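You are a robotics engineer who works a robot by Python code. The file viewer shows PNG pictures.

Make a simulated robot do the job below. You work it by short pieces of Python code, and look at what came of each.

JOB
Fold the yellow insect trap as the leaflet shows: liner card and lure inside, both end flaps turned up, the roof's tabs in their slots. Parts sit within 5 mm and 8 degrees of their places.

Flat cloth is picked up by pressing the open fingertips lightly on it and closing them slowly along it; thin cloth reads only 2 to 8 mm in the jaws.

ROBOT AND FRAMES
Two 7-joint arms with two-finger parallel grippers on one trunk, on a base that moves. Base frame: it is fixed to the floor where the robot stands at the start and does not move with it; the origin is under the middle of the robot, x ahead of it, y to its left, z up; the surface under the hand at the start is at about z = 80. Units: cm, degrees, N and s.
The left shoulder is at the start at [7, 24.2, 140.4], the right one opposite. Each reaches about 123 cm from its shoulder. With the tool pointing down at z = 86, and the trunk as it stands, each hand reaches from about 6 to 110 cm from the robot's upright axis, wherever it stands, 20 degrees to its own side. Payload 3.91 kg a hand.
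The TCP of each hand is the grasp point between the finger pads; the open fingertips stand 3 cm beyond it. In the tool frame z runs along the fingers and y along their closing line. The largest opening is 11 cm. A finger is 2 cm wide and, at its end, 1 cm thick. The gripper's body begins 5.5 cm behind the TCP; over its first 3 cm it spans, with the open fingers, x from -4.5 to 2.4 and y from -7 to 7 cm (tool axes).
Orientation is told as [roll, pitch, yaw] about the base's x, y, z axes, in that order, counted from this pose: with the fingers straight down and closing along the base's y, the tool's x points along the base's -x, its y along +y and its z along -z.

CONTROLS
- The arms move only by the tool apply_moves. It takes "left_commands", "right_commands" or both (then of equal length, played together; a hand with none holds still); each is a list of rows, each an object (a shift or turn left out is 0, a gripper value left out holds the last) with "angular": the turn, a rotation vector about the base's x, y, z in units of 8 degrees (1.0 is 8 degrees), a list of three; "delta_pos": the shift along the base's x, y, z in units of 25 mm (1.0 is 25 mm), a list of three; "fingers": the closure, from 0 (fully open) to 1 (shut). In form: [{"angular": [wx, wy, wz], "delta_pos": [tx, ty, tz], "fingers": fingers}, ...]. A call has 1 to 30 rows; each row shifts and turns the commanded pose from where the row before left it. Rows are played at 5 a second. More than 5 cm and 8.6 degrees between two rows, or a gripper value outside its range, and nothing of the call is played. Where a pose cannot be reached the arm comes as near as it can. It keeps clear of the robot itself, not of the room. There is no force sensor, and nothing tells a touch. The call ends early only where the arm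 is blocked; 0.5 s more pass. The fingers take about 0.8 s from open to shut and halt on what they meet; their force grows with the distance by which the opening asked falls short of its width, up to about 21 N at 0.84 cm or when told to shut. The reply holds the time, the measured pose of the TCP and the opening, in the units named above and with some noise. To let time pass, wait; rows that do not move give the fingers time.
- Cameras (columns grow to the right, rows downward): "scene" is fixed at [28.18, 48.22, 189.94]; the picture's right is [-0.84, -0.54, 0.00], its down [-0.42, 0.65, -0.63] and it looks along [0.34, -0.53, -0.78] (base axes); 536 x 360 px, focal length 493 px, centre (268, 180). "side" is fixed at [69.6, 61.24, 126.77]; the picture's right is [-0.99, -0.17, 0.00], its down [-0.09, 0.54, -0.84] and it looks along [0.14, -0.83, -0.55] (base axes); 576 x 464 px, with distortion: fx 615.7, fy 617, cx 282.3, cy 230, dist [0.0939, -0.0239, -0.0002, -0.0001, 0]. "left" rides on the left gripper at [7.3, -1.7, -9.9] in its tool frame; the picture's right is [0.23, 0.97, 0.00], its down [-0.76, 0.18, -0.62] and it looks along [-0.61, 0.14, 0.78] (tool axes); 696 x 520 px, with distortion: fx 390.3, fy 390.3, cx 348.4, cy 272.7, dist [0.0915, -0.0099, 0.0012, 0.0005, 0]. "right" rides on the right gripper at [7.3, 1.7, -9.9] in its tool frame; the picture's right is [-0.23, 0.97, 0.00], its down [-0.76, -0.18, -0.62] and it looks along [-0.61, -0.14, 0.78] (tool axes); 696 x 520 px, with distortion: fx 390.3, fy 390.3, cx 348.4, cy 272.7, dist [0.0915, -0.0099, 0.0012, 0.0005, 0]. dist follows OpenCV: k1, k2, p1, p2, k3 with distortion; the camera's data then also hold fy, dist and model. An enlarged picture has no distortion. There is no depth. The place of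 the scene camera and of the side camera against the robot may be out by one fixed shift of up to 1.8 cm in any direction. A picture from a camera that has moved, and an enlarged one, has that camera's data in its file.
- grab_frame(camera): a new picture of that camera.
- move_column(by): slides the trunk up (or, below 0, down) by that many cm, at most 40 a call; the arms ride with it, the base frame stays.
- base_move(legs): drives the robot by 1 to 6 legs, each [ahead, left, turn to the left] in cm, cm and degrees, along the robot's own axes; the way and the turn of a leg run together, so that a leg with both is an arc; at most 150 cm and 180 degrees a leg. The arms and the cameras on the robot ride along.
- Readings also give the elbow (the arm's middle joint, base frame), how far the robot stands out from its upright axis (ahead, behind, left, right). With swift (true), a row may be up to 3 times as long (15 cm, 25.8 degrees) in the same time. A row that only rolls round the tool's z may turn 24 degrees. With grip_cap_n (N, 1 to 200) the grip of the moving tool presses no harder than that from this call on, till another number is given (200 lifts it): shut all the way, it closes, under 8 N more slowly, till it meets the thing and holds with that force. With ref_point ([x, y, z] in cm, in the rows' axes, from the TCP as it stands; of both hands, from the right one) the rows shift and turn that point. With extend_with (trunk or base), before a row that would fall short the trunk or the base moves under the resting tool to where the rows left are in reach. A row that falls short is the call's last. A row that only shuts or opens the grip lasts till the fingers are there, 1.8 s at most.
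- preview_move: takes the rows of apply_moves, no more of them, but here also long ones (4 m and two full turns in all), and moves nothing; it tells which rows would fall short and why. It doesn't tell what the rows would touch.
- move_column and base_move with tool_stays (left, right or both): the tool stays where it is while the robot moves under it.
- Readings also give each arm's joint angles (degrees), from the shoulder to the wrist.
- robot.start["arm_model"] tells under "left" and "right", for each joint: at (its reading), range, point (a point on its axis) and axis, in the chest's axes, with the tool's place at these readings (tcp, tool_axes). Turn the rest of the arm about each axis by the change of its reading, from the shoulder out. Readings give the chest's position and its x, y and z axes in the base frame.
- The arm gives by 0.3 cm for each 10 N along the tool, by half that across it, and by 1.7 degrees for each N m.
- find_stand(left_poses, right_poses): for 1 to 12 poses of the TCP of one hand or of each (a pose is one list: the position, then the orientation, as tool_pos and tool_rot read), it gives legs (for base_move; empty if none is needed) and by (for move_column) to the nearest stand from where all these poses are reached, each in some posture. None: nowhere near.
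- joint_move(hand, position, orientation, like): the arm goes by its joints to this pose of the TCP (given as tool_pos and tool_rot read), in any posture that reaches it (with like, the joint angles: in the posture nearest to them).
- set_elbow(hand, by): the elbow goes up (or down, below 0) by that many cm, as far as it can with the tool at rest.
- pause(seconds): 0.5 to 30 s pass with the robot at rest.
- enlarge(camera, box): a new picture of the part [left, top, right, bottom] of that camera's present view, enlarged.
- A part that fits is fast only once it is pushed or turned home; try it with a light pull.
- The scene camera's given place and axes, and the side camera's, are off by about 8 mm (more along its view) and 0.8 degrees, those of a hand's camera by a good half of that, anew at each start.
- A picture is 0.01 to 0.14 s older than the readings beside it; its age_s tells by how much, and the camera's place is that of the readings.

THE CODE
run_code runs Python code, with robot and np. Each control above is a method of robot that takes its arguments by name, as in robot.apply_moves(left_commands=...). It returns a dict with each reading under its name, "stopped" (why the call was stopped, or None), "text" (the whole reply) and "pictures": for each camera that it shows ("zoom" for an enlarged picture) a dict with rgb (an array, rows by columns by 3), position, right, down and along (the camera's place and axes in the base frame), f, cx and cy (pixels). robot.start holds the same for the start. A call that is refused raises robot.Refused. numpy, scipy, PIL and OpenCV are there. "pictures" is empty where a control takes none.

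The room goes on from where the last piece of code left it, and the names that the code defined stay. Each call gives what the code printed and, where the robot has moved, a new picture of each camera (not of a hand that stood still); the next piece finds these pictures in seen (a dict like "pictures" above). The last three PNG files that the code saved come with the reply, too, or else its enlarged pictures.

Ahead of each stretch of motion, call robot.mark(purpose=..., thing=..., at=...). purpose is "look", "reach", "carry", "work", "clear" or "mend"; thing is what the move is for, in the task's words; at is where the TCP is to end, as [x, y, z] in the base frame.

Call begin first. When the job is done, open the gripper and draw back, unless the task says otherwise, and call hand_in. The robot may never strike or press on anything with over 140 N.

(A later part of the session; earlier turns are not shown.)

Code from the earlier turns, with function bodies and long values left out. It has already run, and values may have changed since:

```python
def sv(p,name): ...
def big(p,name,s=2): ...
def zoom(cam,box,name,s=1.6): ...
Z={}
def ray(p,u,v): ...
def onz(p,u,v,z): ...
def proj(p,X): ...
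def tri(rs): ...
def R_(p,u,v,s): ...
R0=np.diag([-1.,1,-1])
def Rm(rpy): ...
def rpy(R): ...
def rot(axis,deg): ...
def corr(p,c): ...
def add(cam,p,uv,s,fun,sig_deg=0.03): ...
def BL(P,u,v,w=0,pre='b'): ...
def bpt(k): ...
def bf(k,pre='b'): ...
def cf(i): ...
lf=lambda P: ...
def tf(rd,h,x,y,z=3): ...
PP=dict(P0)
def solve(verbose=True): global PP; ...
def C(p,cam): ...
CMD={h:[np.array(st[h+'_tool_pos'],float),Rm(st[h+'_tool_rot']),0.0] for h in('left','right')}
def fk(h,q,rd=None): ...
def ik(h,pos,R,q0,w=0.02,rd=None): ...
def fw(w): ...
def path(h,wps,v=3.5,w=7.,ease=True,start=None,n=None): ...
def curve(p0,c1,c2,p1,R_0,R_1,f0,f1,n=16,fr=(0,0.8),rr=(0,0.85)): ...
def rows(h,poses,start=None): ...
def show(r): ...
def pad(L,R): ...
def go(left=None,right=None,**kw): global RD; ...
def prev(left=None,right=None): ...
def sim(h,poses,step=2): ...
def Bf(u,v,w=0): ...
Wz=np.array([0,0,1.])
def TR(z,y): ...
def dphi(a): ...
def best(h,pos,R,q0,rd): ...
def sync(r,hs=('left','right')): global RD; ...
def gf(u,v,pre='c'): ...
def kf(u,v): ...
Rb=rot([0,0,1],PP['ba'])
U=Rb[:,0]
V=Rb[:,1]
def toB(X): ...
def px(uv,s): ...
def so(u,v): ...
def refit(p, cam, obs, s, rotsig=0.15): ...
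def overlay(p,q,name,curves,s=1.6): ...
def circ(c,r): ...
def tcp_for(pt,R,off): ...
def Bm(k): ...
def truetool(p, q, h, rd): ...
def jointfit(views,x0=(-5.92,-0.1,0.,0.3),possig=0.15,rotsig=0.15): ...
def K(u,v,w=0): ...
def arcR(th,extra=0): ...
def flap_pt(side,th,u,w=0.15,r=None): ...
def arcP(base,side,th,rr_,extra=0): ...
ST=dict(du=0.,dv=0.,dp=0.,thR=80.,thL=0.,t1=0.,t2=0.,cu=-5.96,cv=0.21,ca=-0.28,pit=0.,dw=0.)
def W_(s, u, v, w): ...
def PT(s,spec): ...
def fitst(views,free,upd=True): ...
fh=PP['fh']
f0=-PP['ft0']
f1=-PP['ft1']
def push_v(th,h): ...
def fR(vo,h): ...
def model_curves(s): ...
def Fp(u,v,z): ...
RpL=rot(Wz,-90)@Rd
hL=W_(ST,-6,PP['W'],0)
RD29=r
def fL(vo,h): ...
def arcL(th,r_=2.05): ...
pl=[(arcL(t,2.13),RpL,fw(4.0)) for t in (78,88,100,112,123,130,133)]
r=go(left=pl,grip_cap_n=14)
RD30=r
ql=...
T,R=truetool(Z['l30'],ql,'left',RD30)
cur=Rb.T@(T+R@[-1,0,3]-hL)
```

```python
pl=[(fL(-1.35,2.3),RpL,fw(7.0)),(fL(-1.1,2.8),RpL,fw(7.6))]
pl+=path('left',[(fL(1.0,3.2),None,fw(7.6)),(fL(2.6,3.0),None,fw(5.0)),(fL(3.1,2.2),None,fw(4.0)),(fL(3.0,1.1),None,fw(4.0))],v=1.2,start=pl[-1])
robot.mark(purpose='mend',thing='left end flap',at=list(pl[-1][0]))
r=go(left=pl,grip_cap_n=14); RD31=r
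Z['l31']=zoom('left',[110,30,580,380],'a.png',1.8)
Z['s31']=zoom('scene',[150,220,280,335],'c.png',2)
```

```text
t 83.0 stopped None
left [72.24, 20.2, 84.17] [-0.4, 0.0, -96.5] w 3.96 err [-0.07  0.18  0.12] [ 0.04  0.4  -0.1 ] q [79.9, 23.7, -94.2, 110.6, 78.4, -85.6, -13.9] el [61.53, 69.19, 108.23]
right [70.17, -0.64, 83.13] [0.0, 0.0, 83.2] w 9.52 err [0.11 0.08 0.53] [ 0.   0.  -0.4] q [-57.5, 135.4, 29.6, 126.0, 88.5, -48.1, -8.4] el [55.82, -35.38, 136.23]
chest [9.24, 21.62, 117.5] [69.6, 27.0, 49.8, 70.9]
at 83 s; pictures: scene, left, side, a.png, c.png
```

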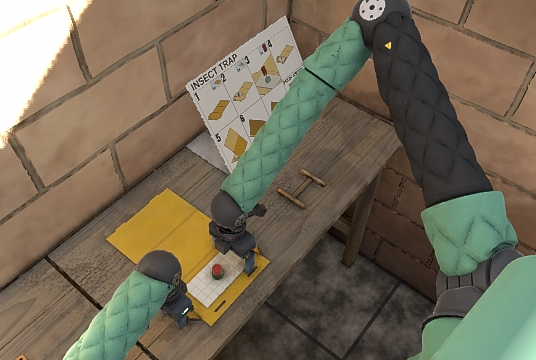

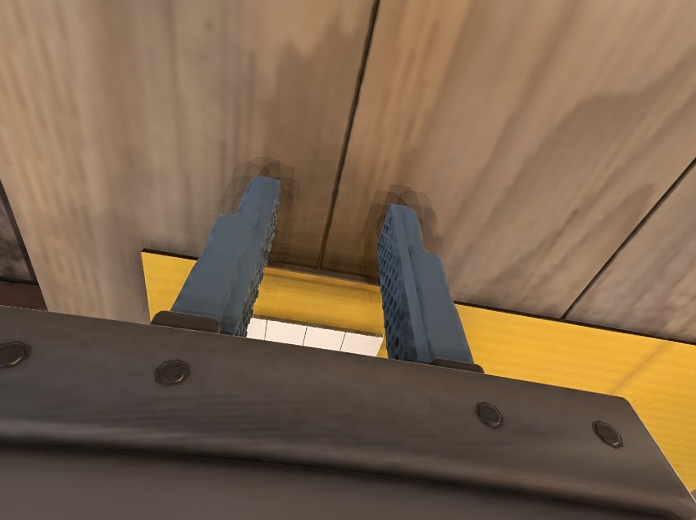

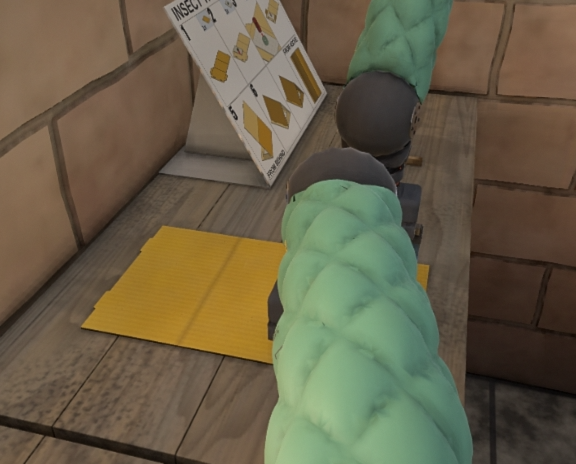

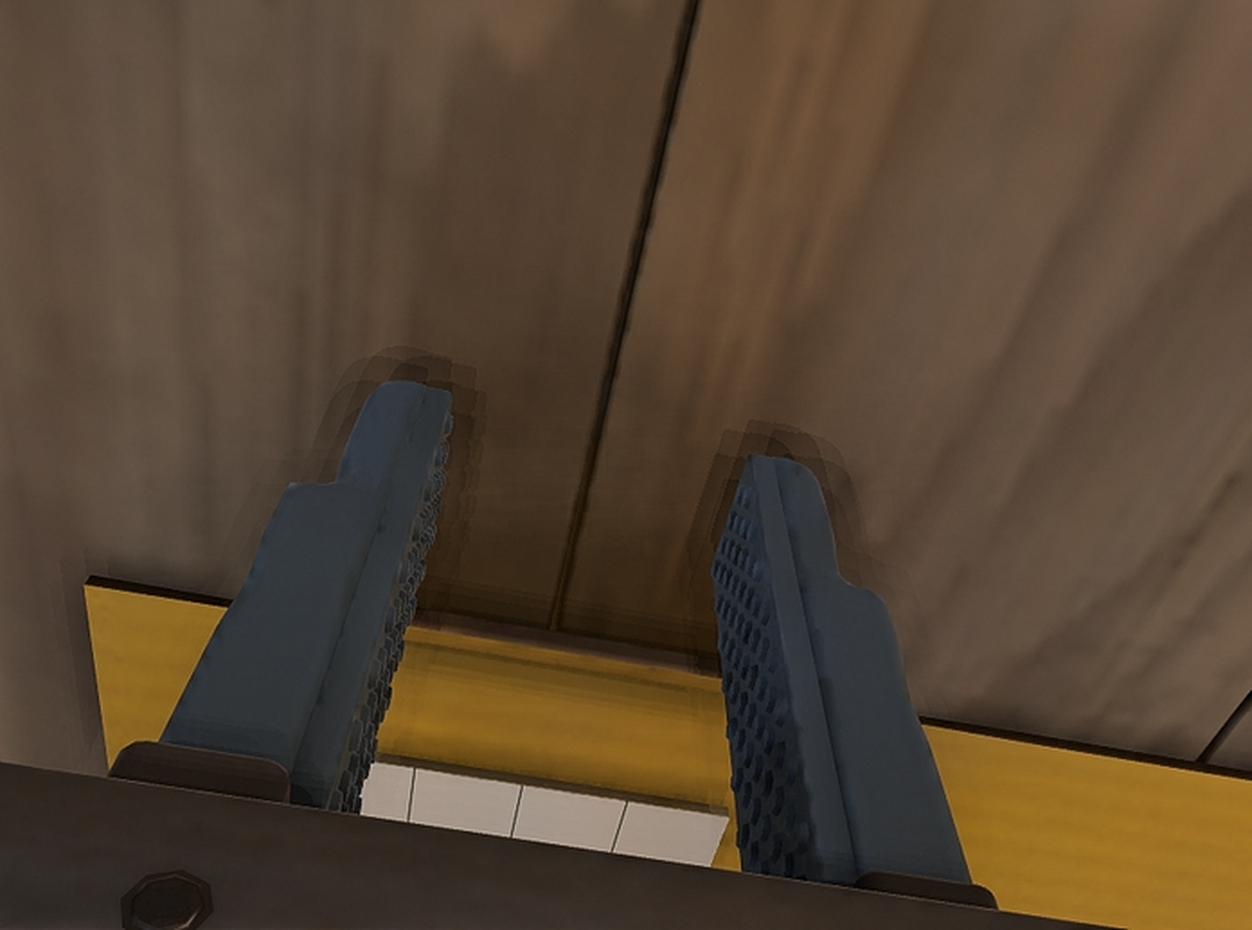

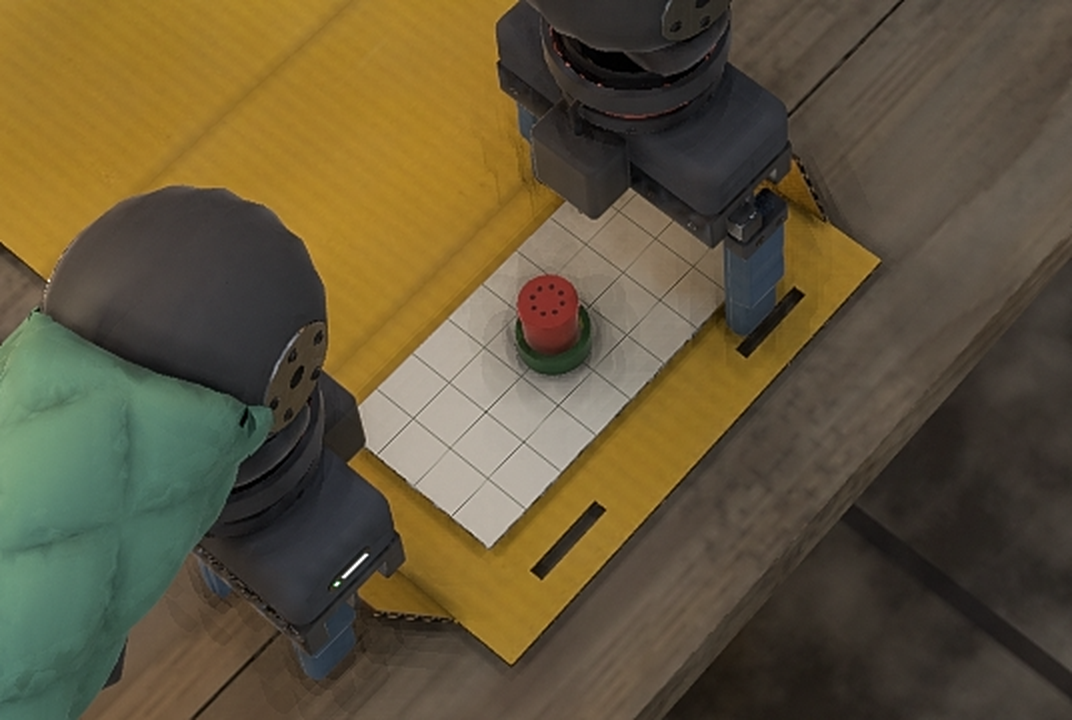

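```python
pl=path('left',[(fL(2.15,1.1),None,None),(fL(1.65,1.5),None,None),(fL(1.05,1.8),None,None),(fL(0.2,1.8),None,None),(fL(-0.75,1.55),None,None),(fL(-1.6,1.25),None,None),(fL(-2.05,0.9),None,None),(fL(-2.15,0.42),None,None)],v=0.7)
robot.mark(purpose='work',thing='left end flap',at=list(pl[-1][0]))
r=go(left=pl); RD32=r
Z['l32']=zoom('left',[110,30,580,380],'a.png',1.8)
Z['s32']=zoom('scene',[150,220,280,335],'c.png',2)
```

```text
t 85.4 stopped None
left [71.71, 15.11, 83.6] [-0.1, 0.0, -96.4] w 3.95 err [-0.03  0.2   0.23] [ 0.01  0.1  -0.  ] q [79.0, 18.5, -94.0, 108.1, 77.5, -86.0, -11.0] el [63.4, 64.59, 107.35]
right [70.17, -0.64, 83.13] [0.0, 0.0, 83.2] w 9.52 err [0.11 0.08 0.53] [ 0.   0.  -0.4] q [-57.5, 135.4, 29.6, 125.9, 88.6, -48.1, -8.5] el [55.82, -35.38, 136.23]
chest [9.1, 21.62, 117.46] [69.6, 27.0, 44.7, 70.9]
at 85 s; pictures: scene, left, side, a.png, c.png
```

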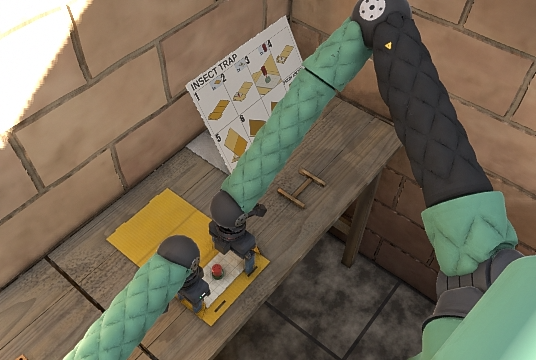

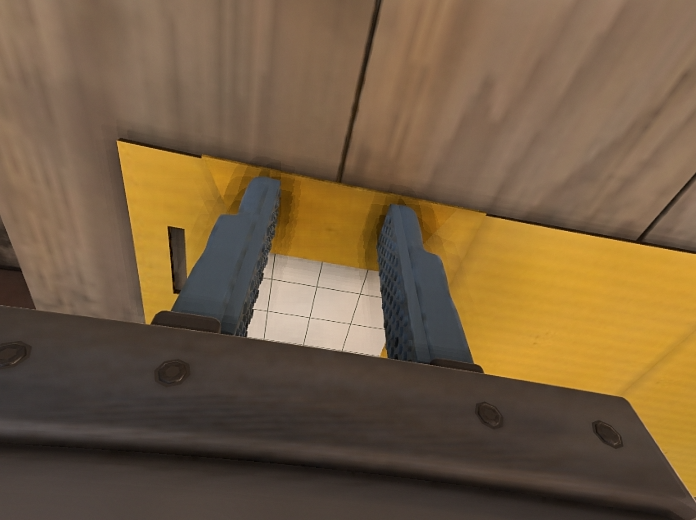

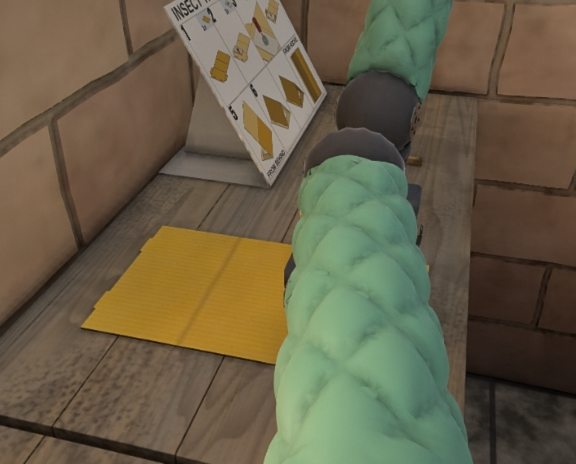

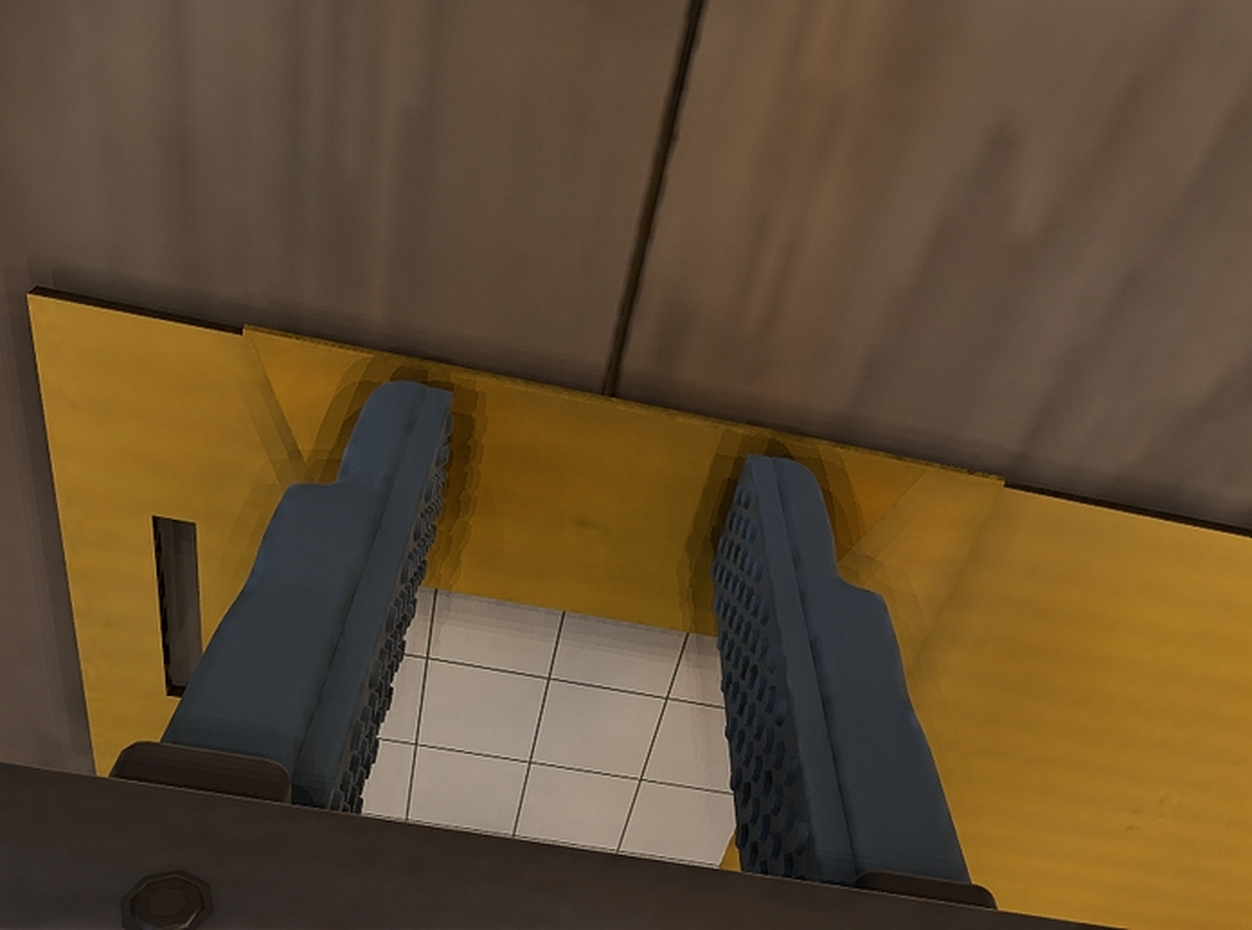

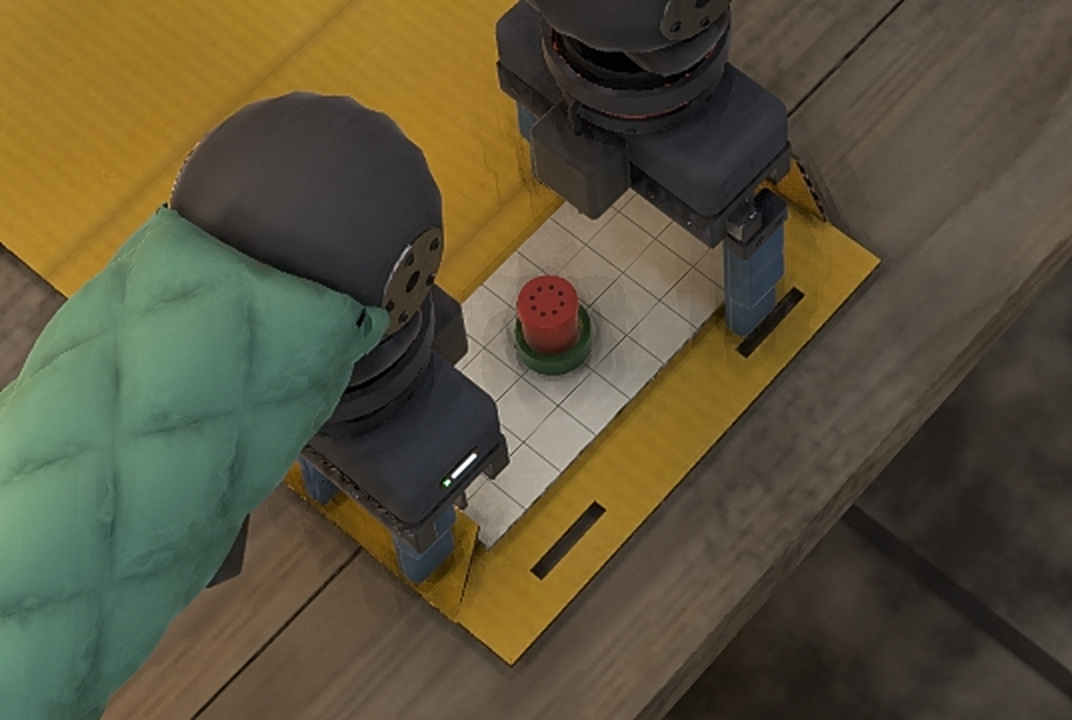

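```python
pl=[(fL(-2.15,0.2),RpL,fw(4.0))]*2
pl+=path('left',[(fL(-2.05,1.0),None,None),(fL(-1.4,1.5),None,None),(fL(-0.6,1.7),None,None),(fL(1.4,2.0),None,None)],v=0.9,start=pl[-1])
robot.mark(purpose='work',thing='left end flap',at=list(pl[-1][0]))
r=go(left=pl); RD33=r
Z['l33']=zoom('left',[110,30,580,380],'a.png',1.8)
Z['r33']=zoom('right',[60,30,660,380],'b.png',1.8)
Z['s33']=zoom('scene',[165,245,275,332],'c.png',2.4)
```

```text
t 87.5 stopped None
left [72.01, 18.56, 85.08] [-0.1, -0.1, -96.4] w 3.96 err [-0.13  0.13  0.13] [-0.09  0.11 -0.  ] q [80.4, 22.2, -93.7, 110.3, 78.8, -86.0, -12.7] el [62.09, 67.88, 108.44]
right [70.18, -0.63, 83.13] [0.0, 0.0, 83.2] w 9.52 err [0.12 0.09 0.53] [ 0.   0.  -0.4] q [-57.3, 135.4, 29.6, 126.0, 88.7, -48.2, -8.5] el [55.83, -35.29, 136.19]
chest [9.3, 21.56, 117.36] [69.5, 27.0, 48.3, 70.9]
at 88 s; pictures: scene, left, side, a.png, b.png, c.png
```

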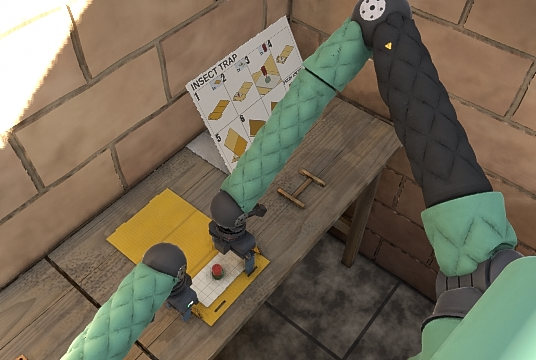

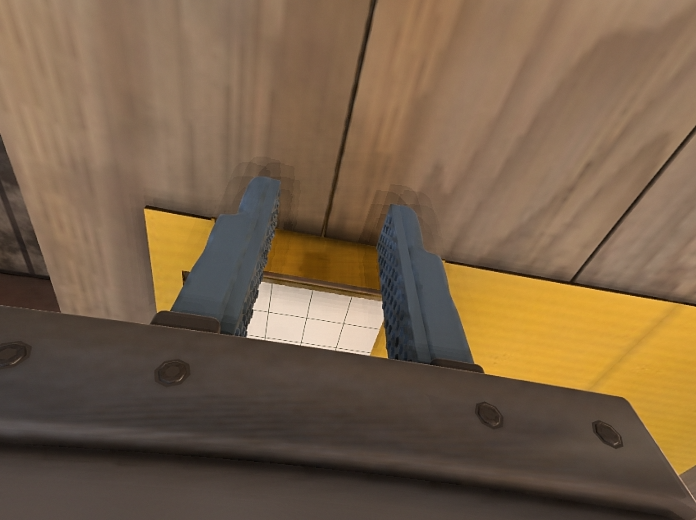

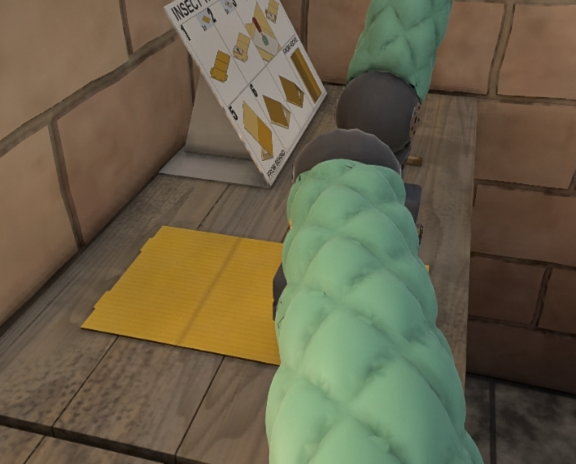

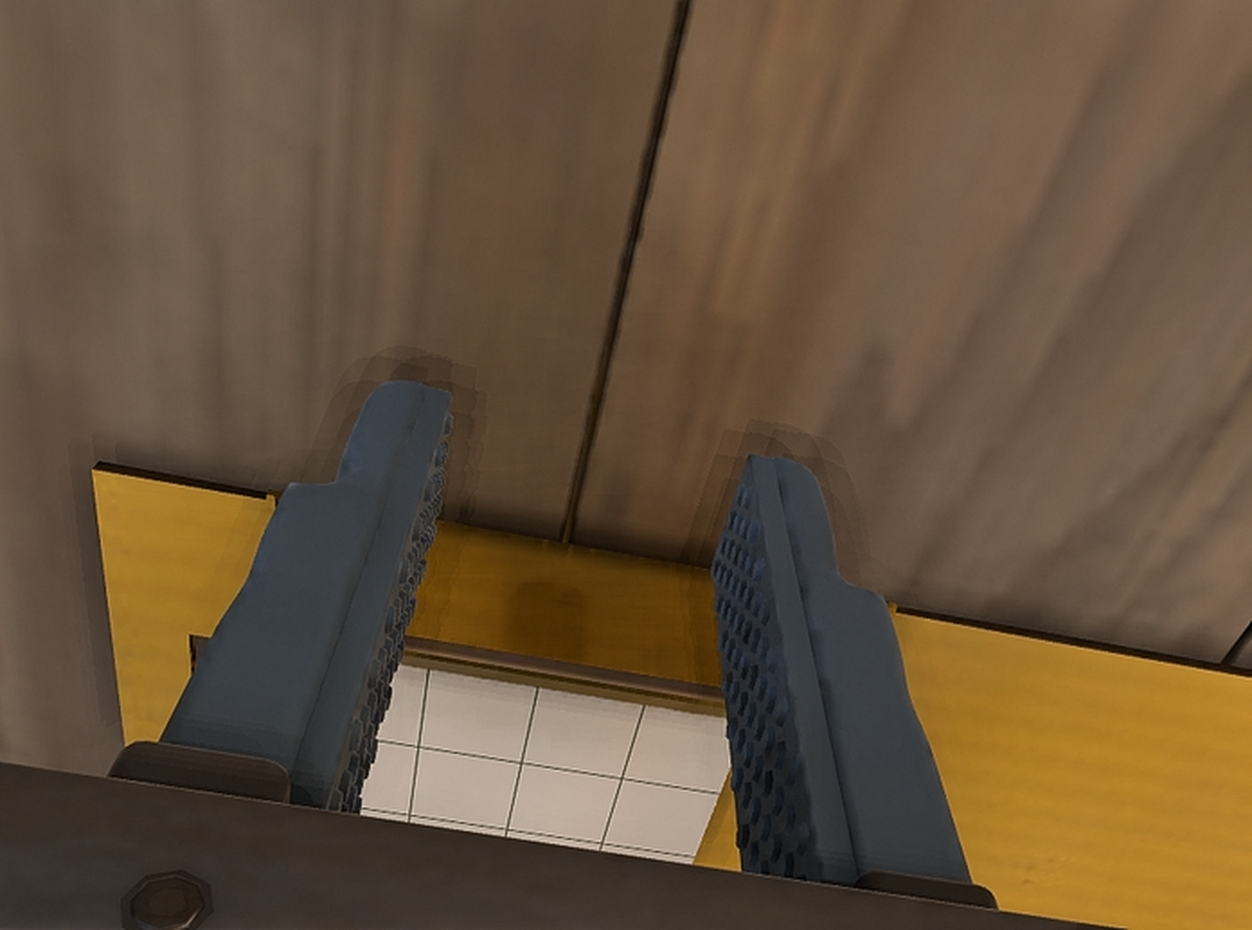

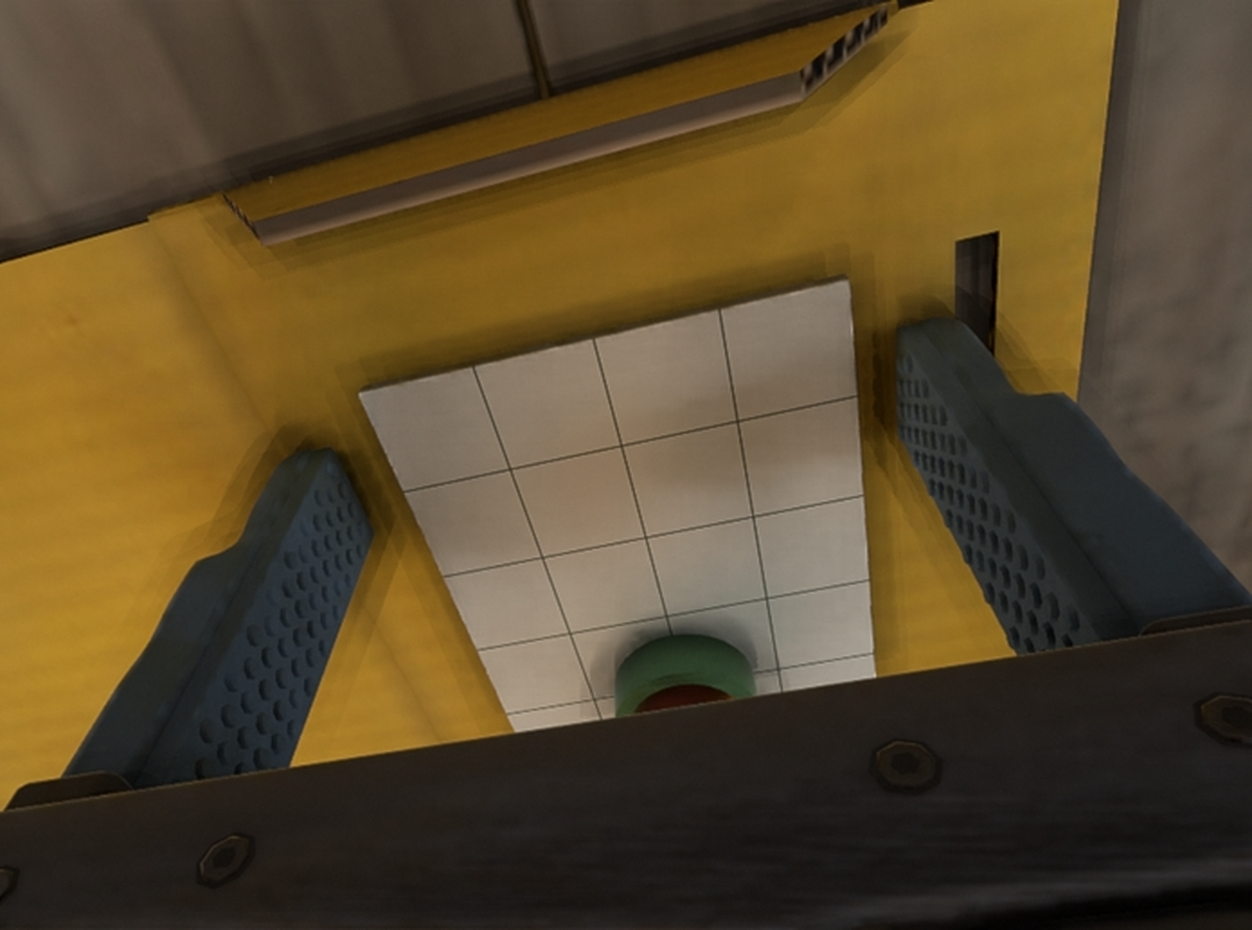

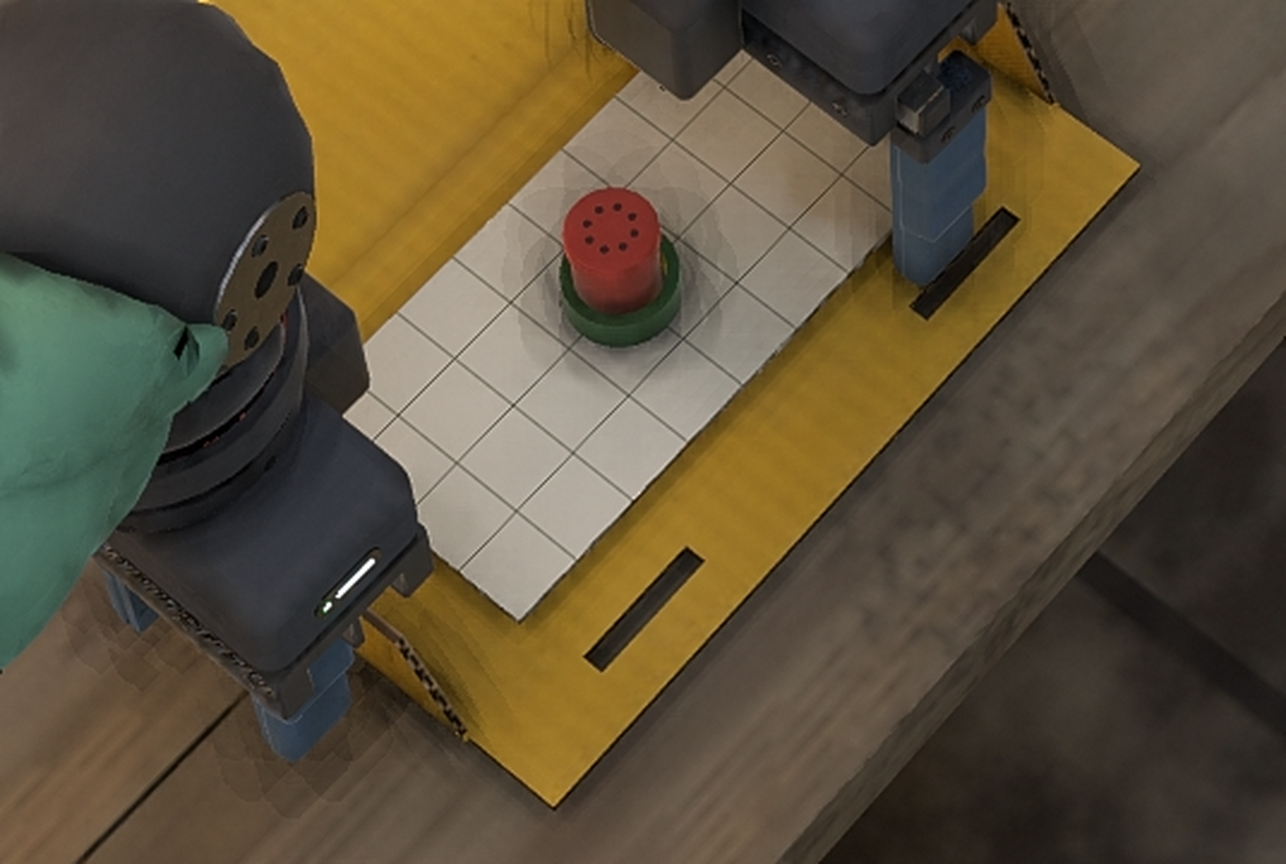

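```python
ST['thL']=85
qs,qr=fitst([(Z['s33'],'scene',[(('B','nearL'),(555,806)),(('B','nearR'),(1140,166)),(('B','sL_a'),(601,671)),(('B','sL_b'),(583,657)),(('B','sL_c'),(687,547)),(('B','sL_d'),(704,561)),(('B','sR_d'),(1020,219)),(('K',-4,8),(520,619)),(('K',-2,4),(573,453)),(('K',0,4),(515,405)),(('K',-2,-2),(737,282)),(('K',0,-4),(733,183)),(('L',f1,fh,.15),(403,636)),(('L',f1,fh,-.15),(395,644))],2.4),
 (Z['r33'],'right',[(('R',f0,fh,.15),(263,246)),(('R',f0,fh,-.15),(254,223)),(('R',f1,fh,.15),(805,101)),(('R',f1,fh,-.15),(800,70)),(('B','sR_d'),(1000,231)),(('B','sR_c'),(955,241)),(('K',4,-8),(359,393)),(('K',-4,-8),(849,281)),(('K',0,-6),(622,446)),(('K',0,-4),(646,538)),(('K',-2,-2),(767,599))],1.8)],['du','dv','dp','thR','thL','cu','cv','ca'])
ql,=fitst([(Z['l33'],'left',[(('B','nearL'),(92,470)),(('B','sL_a'),(189,634)),(('K',-2,8),(429,668)),(('K',0,8),(538,688)),(('K',2,8),(645,706)),(('K',0,6),(522,763)),(('K',-2,6),(419,747)),(('K',2,6),(622,779)),(('K',0,4),(507,830))],1.8)],['t2'],upd=False)
overlay(Z['l33'],ql,'a.png',model_curves(ST),1.8)
Z['d33']=zoom('side',[75,210,255,355],'c.png',2)
overlay(Z['d33'],C(Z['d33'],'side'),'c.png',model_curves(ST),2)
```

```text
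{'du': (0.15, 0.03), 'dv': (0.23, 0.04), 'dp': (0.58, 0.1), 'thR': (89.85, 0.4), 'thL': (89.28, 0.63), 'cu': (-5.93, 0.02), 'cv': (0.18, 0.02), 'ca': (-0.3, 0.14)} rms 0.74 [array([-0.25, -0.06,  0.13, -0.03,  0.27,  0.13])]
{'t2': (0.0, 100.0)} rms 0.78 [array([-0.01,  0.17,  0.09, -0.06,  0.  ,  0.08])]
at 88 s; pictures: a.png, c.png
```

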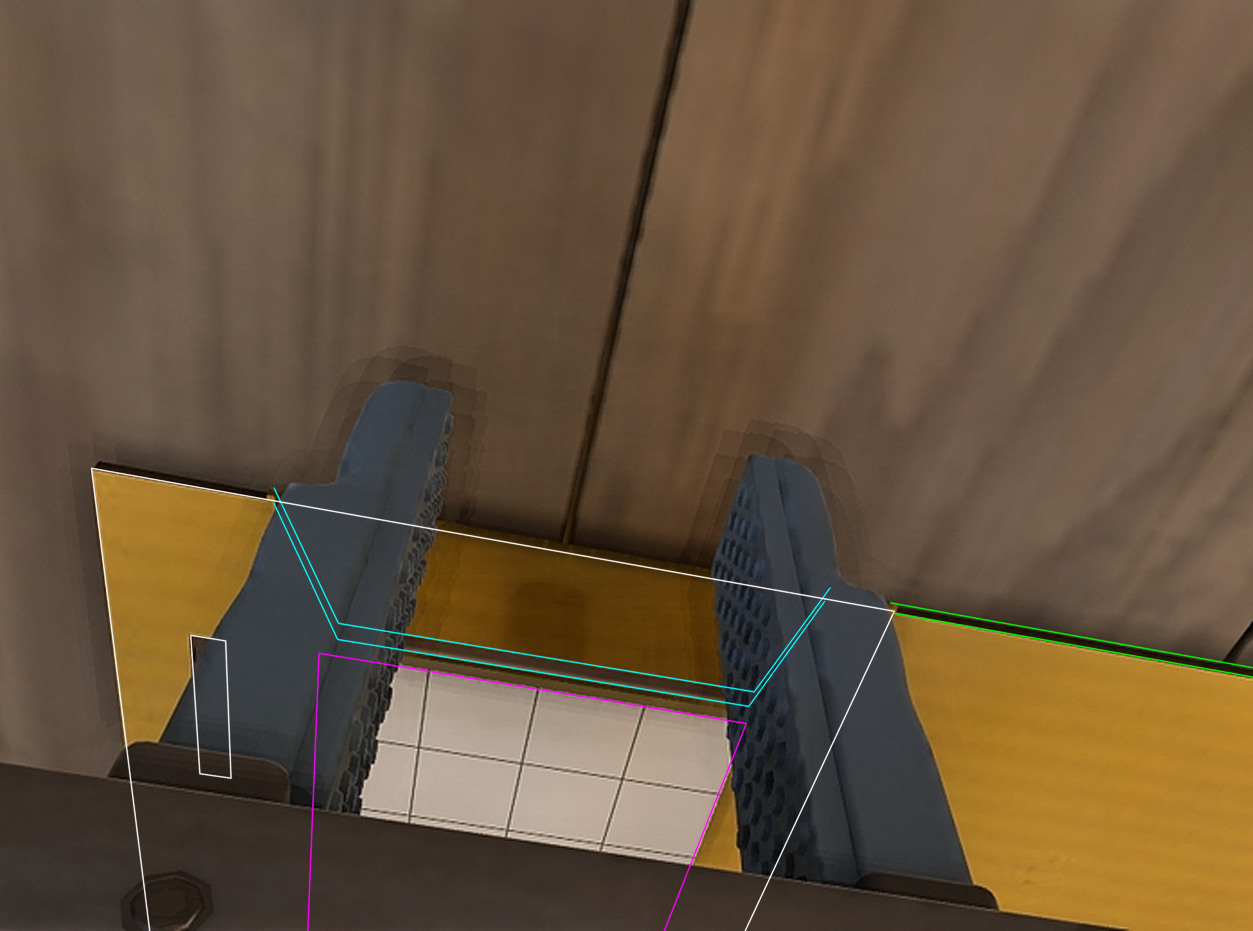

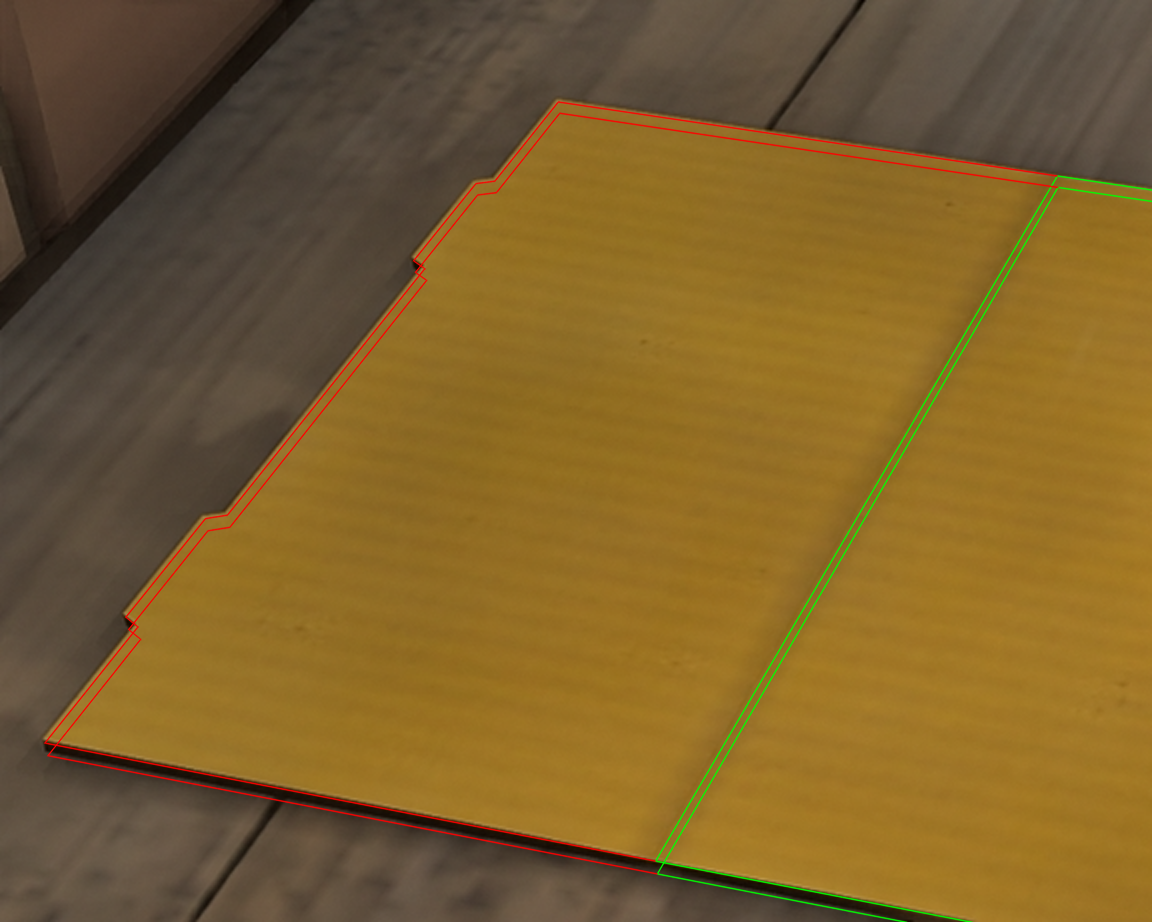

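```python
ST['thL']=88
def axes():
    global U2,V2,Rb2
    Rb2=rot(Wz,PP['ba']+ST['dp']);U2=Rb2[:,0];V2=Rb2[:,1]
axes()
def boxpts(lo,hi,n=(3,3,5)):
    g=np.meshgrid(*[np.linspace(lo[i],hi[i],n[i]) for i in range(3)],indexing='ij'); return np.stack([a.ravel() for a in g],1)
def handpts(h,w):
    P={}
    for sg,nm in((1,'f+'),(-1,'f-')):
        a=np.concatenate([boxpts((-1,w/2,0.5),(1,w/2+1,3),(5,3,8)),boxpts((-1.1,w/2,-5.5),(1.1,w/2+1.4,0.5),(5,3,13))]);a[:,1]*=sg;P[nm]=a
    P['body']=np.concatenate([boxpts((-2.4,-7,-10.5),(2.4,7,-5.5),(5,15,4)),boxpts((-4.5,-2.2,-11.5),(-2.4,2.2,-7),(3,5,4)),boxpts((-3.3,-3.3,-14),(3.3,3.3,-10.5),(5,5,3))])
    s=1 if h=='right' else -1; P['cam']=boxpts((6.3,s*1.9-1.9,-13.2),(10.3,s*1.9+1.9,-9.2),(4,4,4))
    rs=np.random.RandomState(0).randn(150,3); P['wrist']=rs/np.linalg.norm(rs,axis=1)[:,None]*5.8+[0,0,-19]
    return P
def sdbox(X,o,A,lo,hi):
    L=(X-o)@A; c=(np.array(lo)+hi)/2;hh=(np.array(hi)-lo)/2; d=np.abs(L-c)-hh
    return np.linalg.norm(np.maximum(d,0),axis=1)+np.minimum(d.max(1),0)
def parts(s):
    def fr(k,a0=0):
        if k in'RL': o=PT(s,(k,0,0,0));A=np.stack([PT(s,(k,1,0,0))-o,PT(s,(k,0,1,0))-o,PT(s,(k,0,0,1))-o],1)
        elif k=='F': o=W_(s,0,0,0);A=np.stack([W_(s,1,0,0)-o,W_(s,0,1,0)-o,W_(s,0,0,1)-o],1)
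        else: o=PT(s,(k,0,0,0));A=np.stack([PT(s,(k,1,0,0))-o,PT(s,(k,0,1,0))-o,PT(s,(k,0,0,1))-o],1)
        return o,A
    D={}
    for k in'RL': D['flap'+k]=(*fr(k),(-10.3,0,-.15),(-1.7,3.17,.15))
    D['card']=(*fr('F'),(-10,-7.9,0.15),(-1.9,8.2,.45)); D['lure']=(*fr('F'),(-7.4,-1.3,.45),(-4.4,1.7,3.8))
    D['p1']=(*fr('1'),(0,-11,-.15),(12,11,.15)); D['p2']=(*fr('2'),(0,-11,-.15),(11.78,11,.15))
    D['table']=(Bf(0,0,-0.2),Rb,(-19,-80,-5),(32,80,0)); D['wall']=(Bf(0,0,0),Rb,(32.5,-80,-5),(50,80,80))
    return D
def clear(h,pose,s=None,other=None,thr=1.5):
    p,R,f=pose;out={};D=parts(s or ST)
    for nm,a in handpts(h,11*(1-f)).items():
        X=p+a@R.T
        for k,b in D.items():
            d=sdbox(X,*b).min()
            if d<thr: out[nm+':'+k]=round(float(d),2)
    if other is not None:
        from scipy.spatial import cKDTree
        o='left' if h=='right' else 'right'
        A=np.concatenate(list(handpts(h,11*(1-f)).values()))@R.T+p;B=np.concatenate(list(handpts(o,11*(1-other[2])).values()))@other[1].T+other[0]
        out['hands']=round(float(cKDTree(A).query(B)[0].min()),1)
    return out
RpR2=rot(Wz,90)@Rb2@R0; RpL2=rot(Wz,-90)@Rb2@R0
Rcn=rot(U2,40)@RpR2
cpt=Fp(-13.8,-10.35,80.2); pC=tcp_for(cpt,Rcn,[1,0,3])
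p0=CMD['right'][0]; a=[(p0+[0,0,1.2],CMD['right'][1],CMD['right'][2])]
plR=a+path('right',curve(a[0][0],a[0][0]+[0,0,5]-3*U,pC+[0,0,5]+2*V-2*U,pC+[0,0,1.0],CMD['right'][1],Rcn,CMD['right'][2],1.0,n=24,rr=(0.2,0.95),fr=(0.1,0.7)),n=13,start=a[0])
RfL=rot(V2,3)@RpL2; VP=-2.3
ept=Fp(PP['L1']+PP['L2']+0.65,VP,79.95); pE=tcp_for(ept,RfL,[0,5.3,3])
p0=CMD['left'][0]
plL=path('left',curve(p0,p0+[0,0,9]+2*V+3*U,pE+[0,0,12]-4*U+3*V,pE+[0,0,1.0],CMD['left'][1],RfL,CMD['left'][2],fw(10.6),n=24,fr=(0.2,0.7)),n=14)
for a_,b_ in zip(plL,plR): print(toB(a_[0]),clear('left',a_,other=b_),toB(b_[0]),clear('right',b_))
prev(plL,plR); sim('right',plR,6); sim('left',plL,6)
```

```text
[-5.59 13.67  5.37] {'f+:flapL': 1.14, 'f-:flapL': 1.19, 'hands': 8.0} [-5.73 -5.68  3.7 ] {'f+:card': 0.83, 'f+:table': 0.9, 'f-:card': 0.85, 'f-:p1': 0.72, 'f-:table': 0.9}
[-4.8  13.76  6.86] {'f+:flapL': 1.49, 'hands': 8.2} [-5.97 -5.69  4.07] {'f+:card': 1.24, 'f+:table': 1.27, 'f-:card': 0.92, 'f-:p1': 1.13, 'f-:table': 1.27}
[-2.93 13.25  8.87] {'hands': 8.3} [-6.79 -5.8   5.09] {}
[-0.44 12.06 10.43] {'hands': 9.6} [-8.23 -6.2   6.26] {}
[ 2.17 10.54 11.39] {'hands': 11.5} [-9.28 -6.61  6.8 ] {}
[ 4.81  8.85 11.88] {'hands': 12.4} [-10.34  -7.12   7.13] {}
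[ 7.43  7.06 11.96] {'hands': 13.2} [-11.33  -7.69   7.25] {}
[10.01  5.23 11.66] {'hands': 14.3} [-12.23  -8.31   7.16] {}
[12.5   3.4  10.95] {'hands': 15.9} [-12.98  -8.96   6.89] {}
[14.86  1.64  9.77] {'hands': 17.7} [-13.53  -9.61   6.44] {}
[16.99  0.03  8.07] {'hands': 19.4} [-13.84 -10.25   5.81] {}
[18.54 -1.16  6.06] {'hands': 20.6} [-13.87 -10.82   5.08] {}
[19.27 -1.71  4.63] {'f+:p2': 1.42, 'hands': 21.1} [-13.69 -11.23   4.41] {}
[19.48 -1.87  4.13] {'f+:p2': 1.08, 'f+:table': 1.0, 'f-:p2': 1.41, 'hands': 21.2} [-13.54 -11.42   4.05] {'f+:table': 1.3, 'f-:table': 1.3}
every row is in reach
0 [70.06 -0.72 83.8 ] [-58. 136.  30. 125.  90. -48. -11.] 0.0 el [ 55.53 -35.26 136.  ]
6 [64.27 -2.09 87.34] [-52. 121.  28. 133.  91. -43. -17.] 0.0 el [ 45.95 -45.09 132.91]
12 [61.54 -5.35 84.5 ] [-57. 101.  29. 132. 107. -32. -49.] 0.01 el [ 33.43 -53.46 121.23]
13 [61.67 -5.56 84.14] [-57. 101.  29. 131. 107. -32. -50.] 0.0 el [ 33.51 -53.44 121.18]
0 [72.36 18.49 85.46] [ 80.  22. -94. 108.  79. -86. -14.] 0.0 el [ 62.04  67.29 108.66]
6 [84.56 10.47 92.06] [ 84.  10. -90.  86.  86. -90. -25.] 0.0 el [ 65.8   56.55 112.29]
12 [95.35  0.44 84.72] [ 81.  -8. -91.  53.  85. -86. -39.] 0.0 el [ 65.93  39.76 108.98]
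13 [95.54  0.25 84.22] [ 81.  -9. -92.  52.  85. -86. -40.] 0.0 el [ 65.83  39.31 108.74]
at 88 s; pictures: scene, side
```

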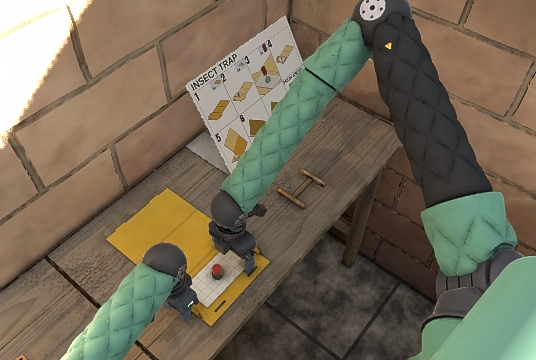

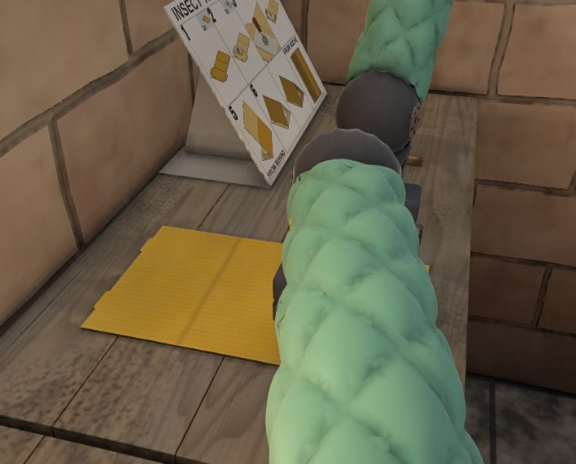

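```python
robot.mark(purpose='reach',thing='roof',at=list(pE))
r=go(plL,plR,grip_cap_n=200); RD34=r
Z['l34']=zoom('left',[100,0,696,400],'a.png',1.8)
Z['s34']=zoom('scene',[190,225,310,335],'b.png',2.4)
Z['d34']=zoom('side',[270,215,470,415],'c.png',2)
```

```text
t 90.9 stopped None
left [95.32, 0.48, 84.3] [-3.0, 0.2, -95.6] w 10.56 err [-0.22  0.23  0.08] [ 0.2  -0.02  0.22] q [81.0, -6.4, -91.4, 56.9, 84.7, -86.2, -37.0] el [66.4, 41.2, 109.31]
right [61.49, -5.56, 84.22] [0.1, -40.0, 83.7] w 0.0 err [-0.18 -0.    0.08] [ 0.01  0.08 -0.42] q [-49.8, 102.0, 20.5, 133.2, 106.1, -29.7, -48.0] el [33.57, -53.04, 123.06]
chest [9.26, 21.22, 117.41] [92.1, 27.0, 31.2, 86.9]
at 91 s; pictures: scene, right, left, side, a.png, b.png, c.png
```

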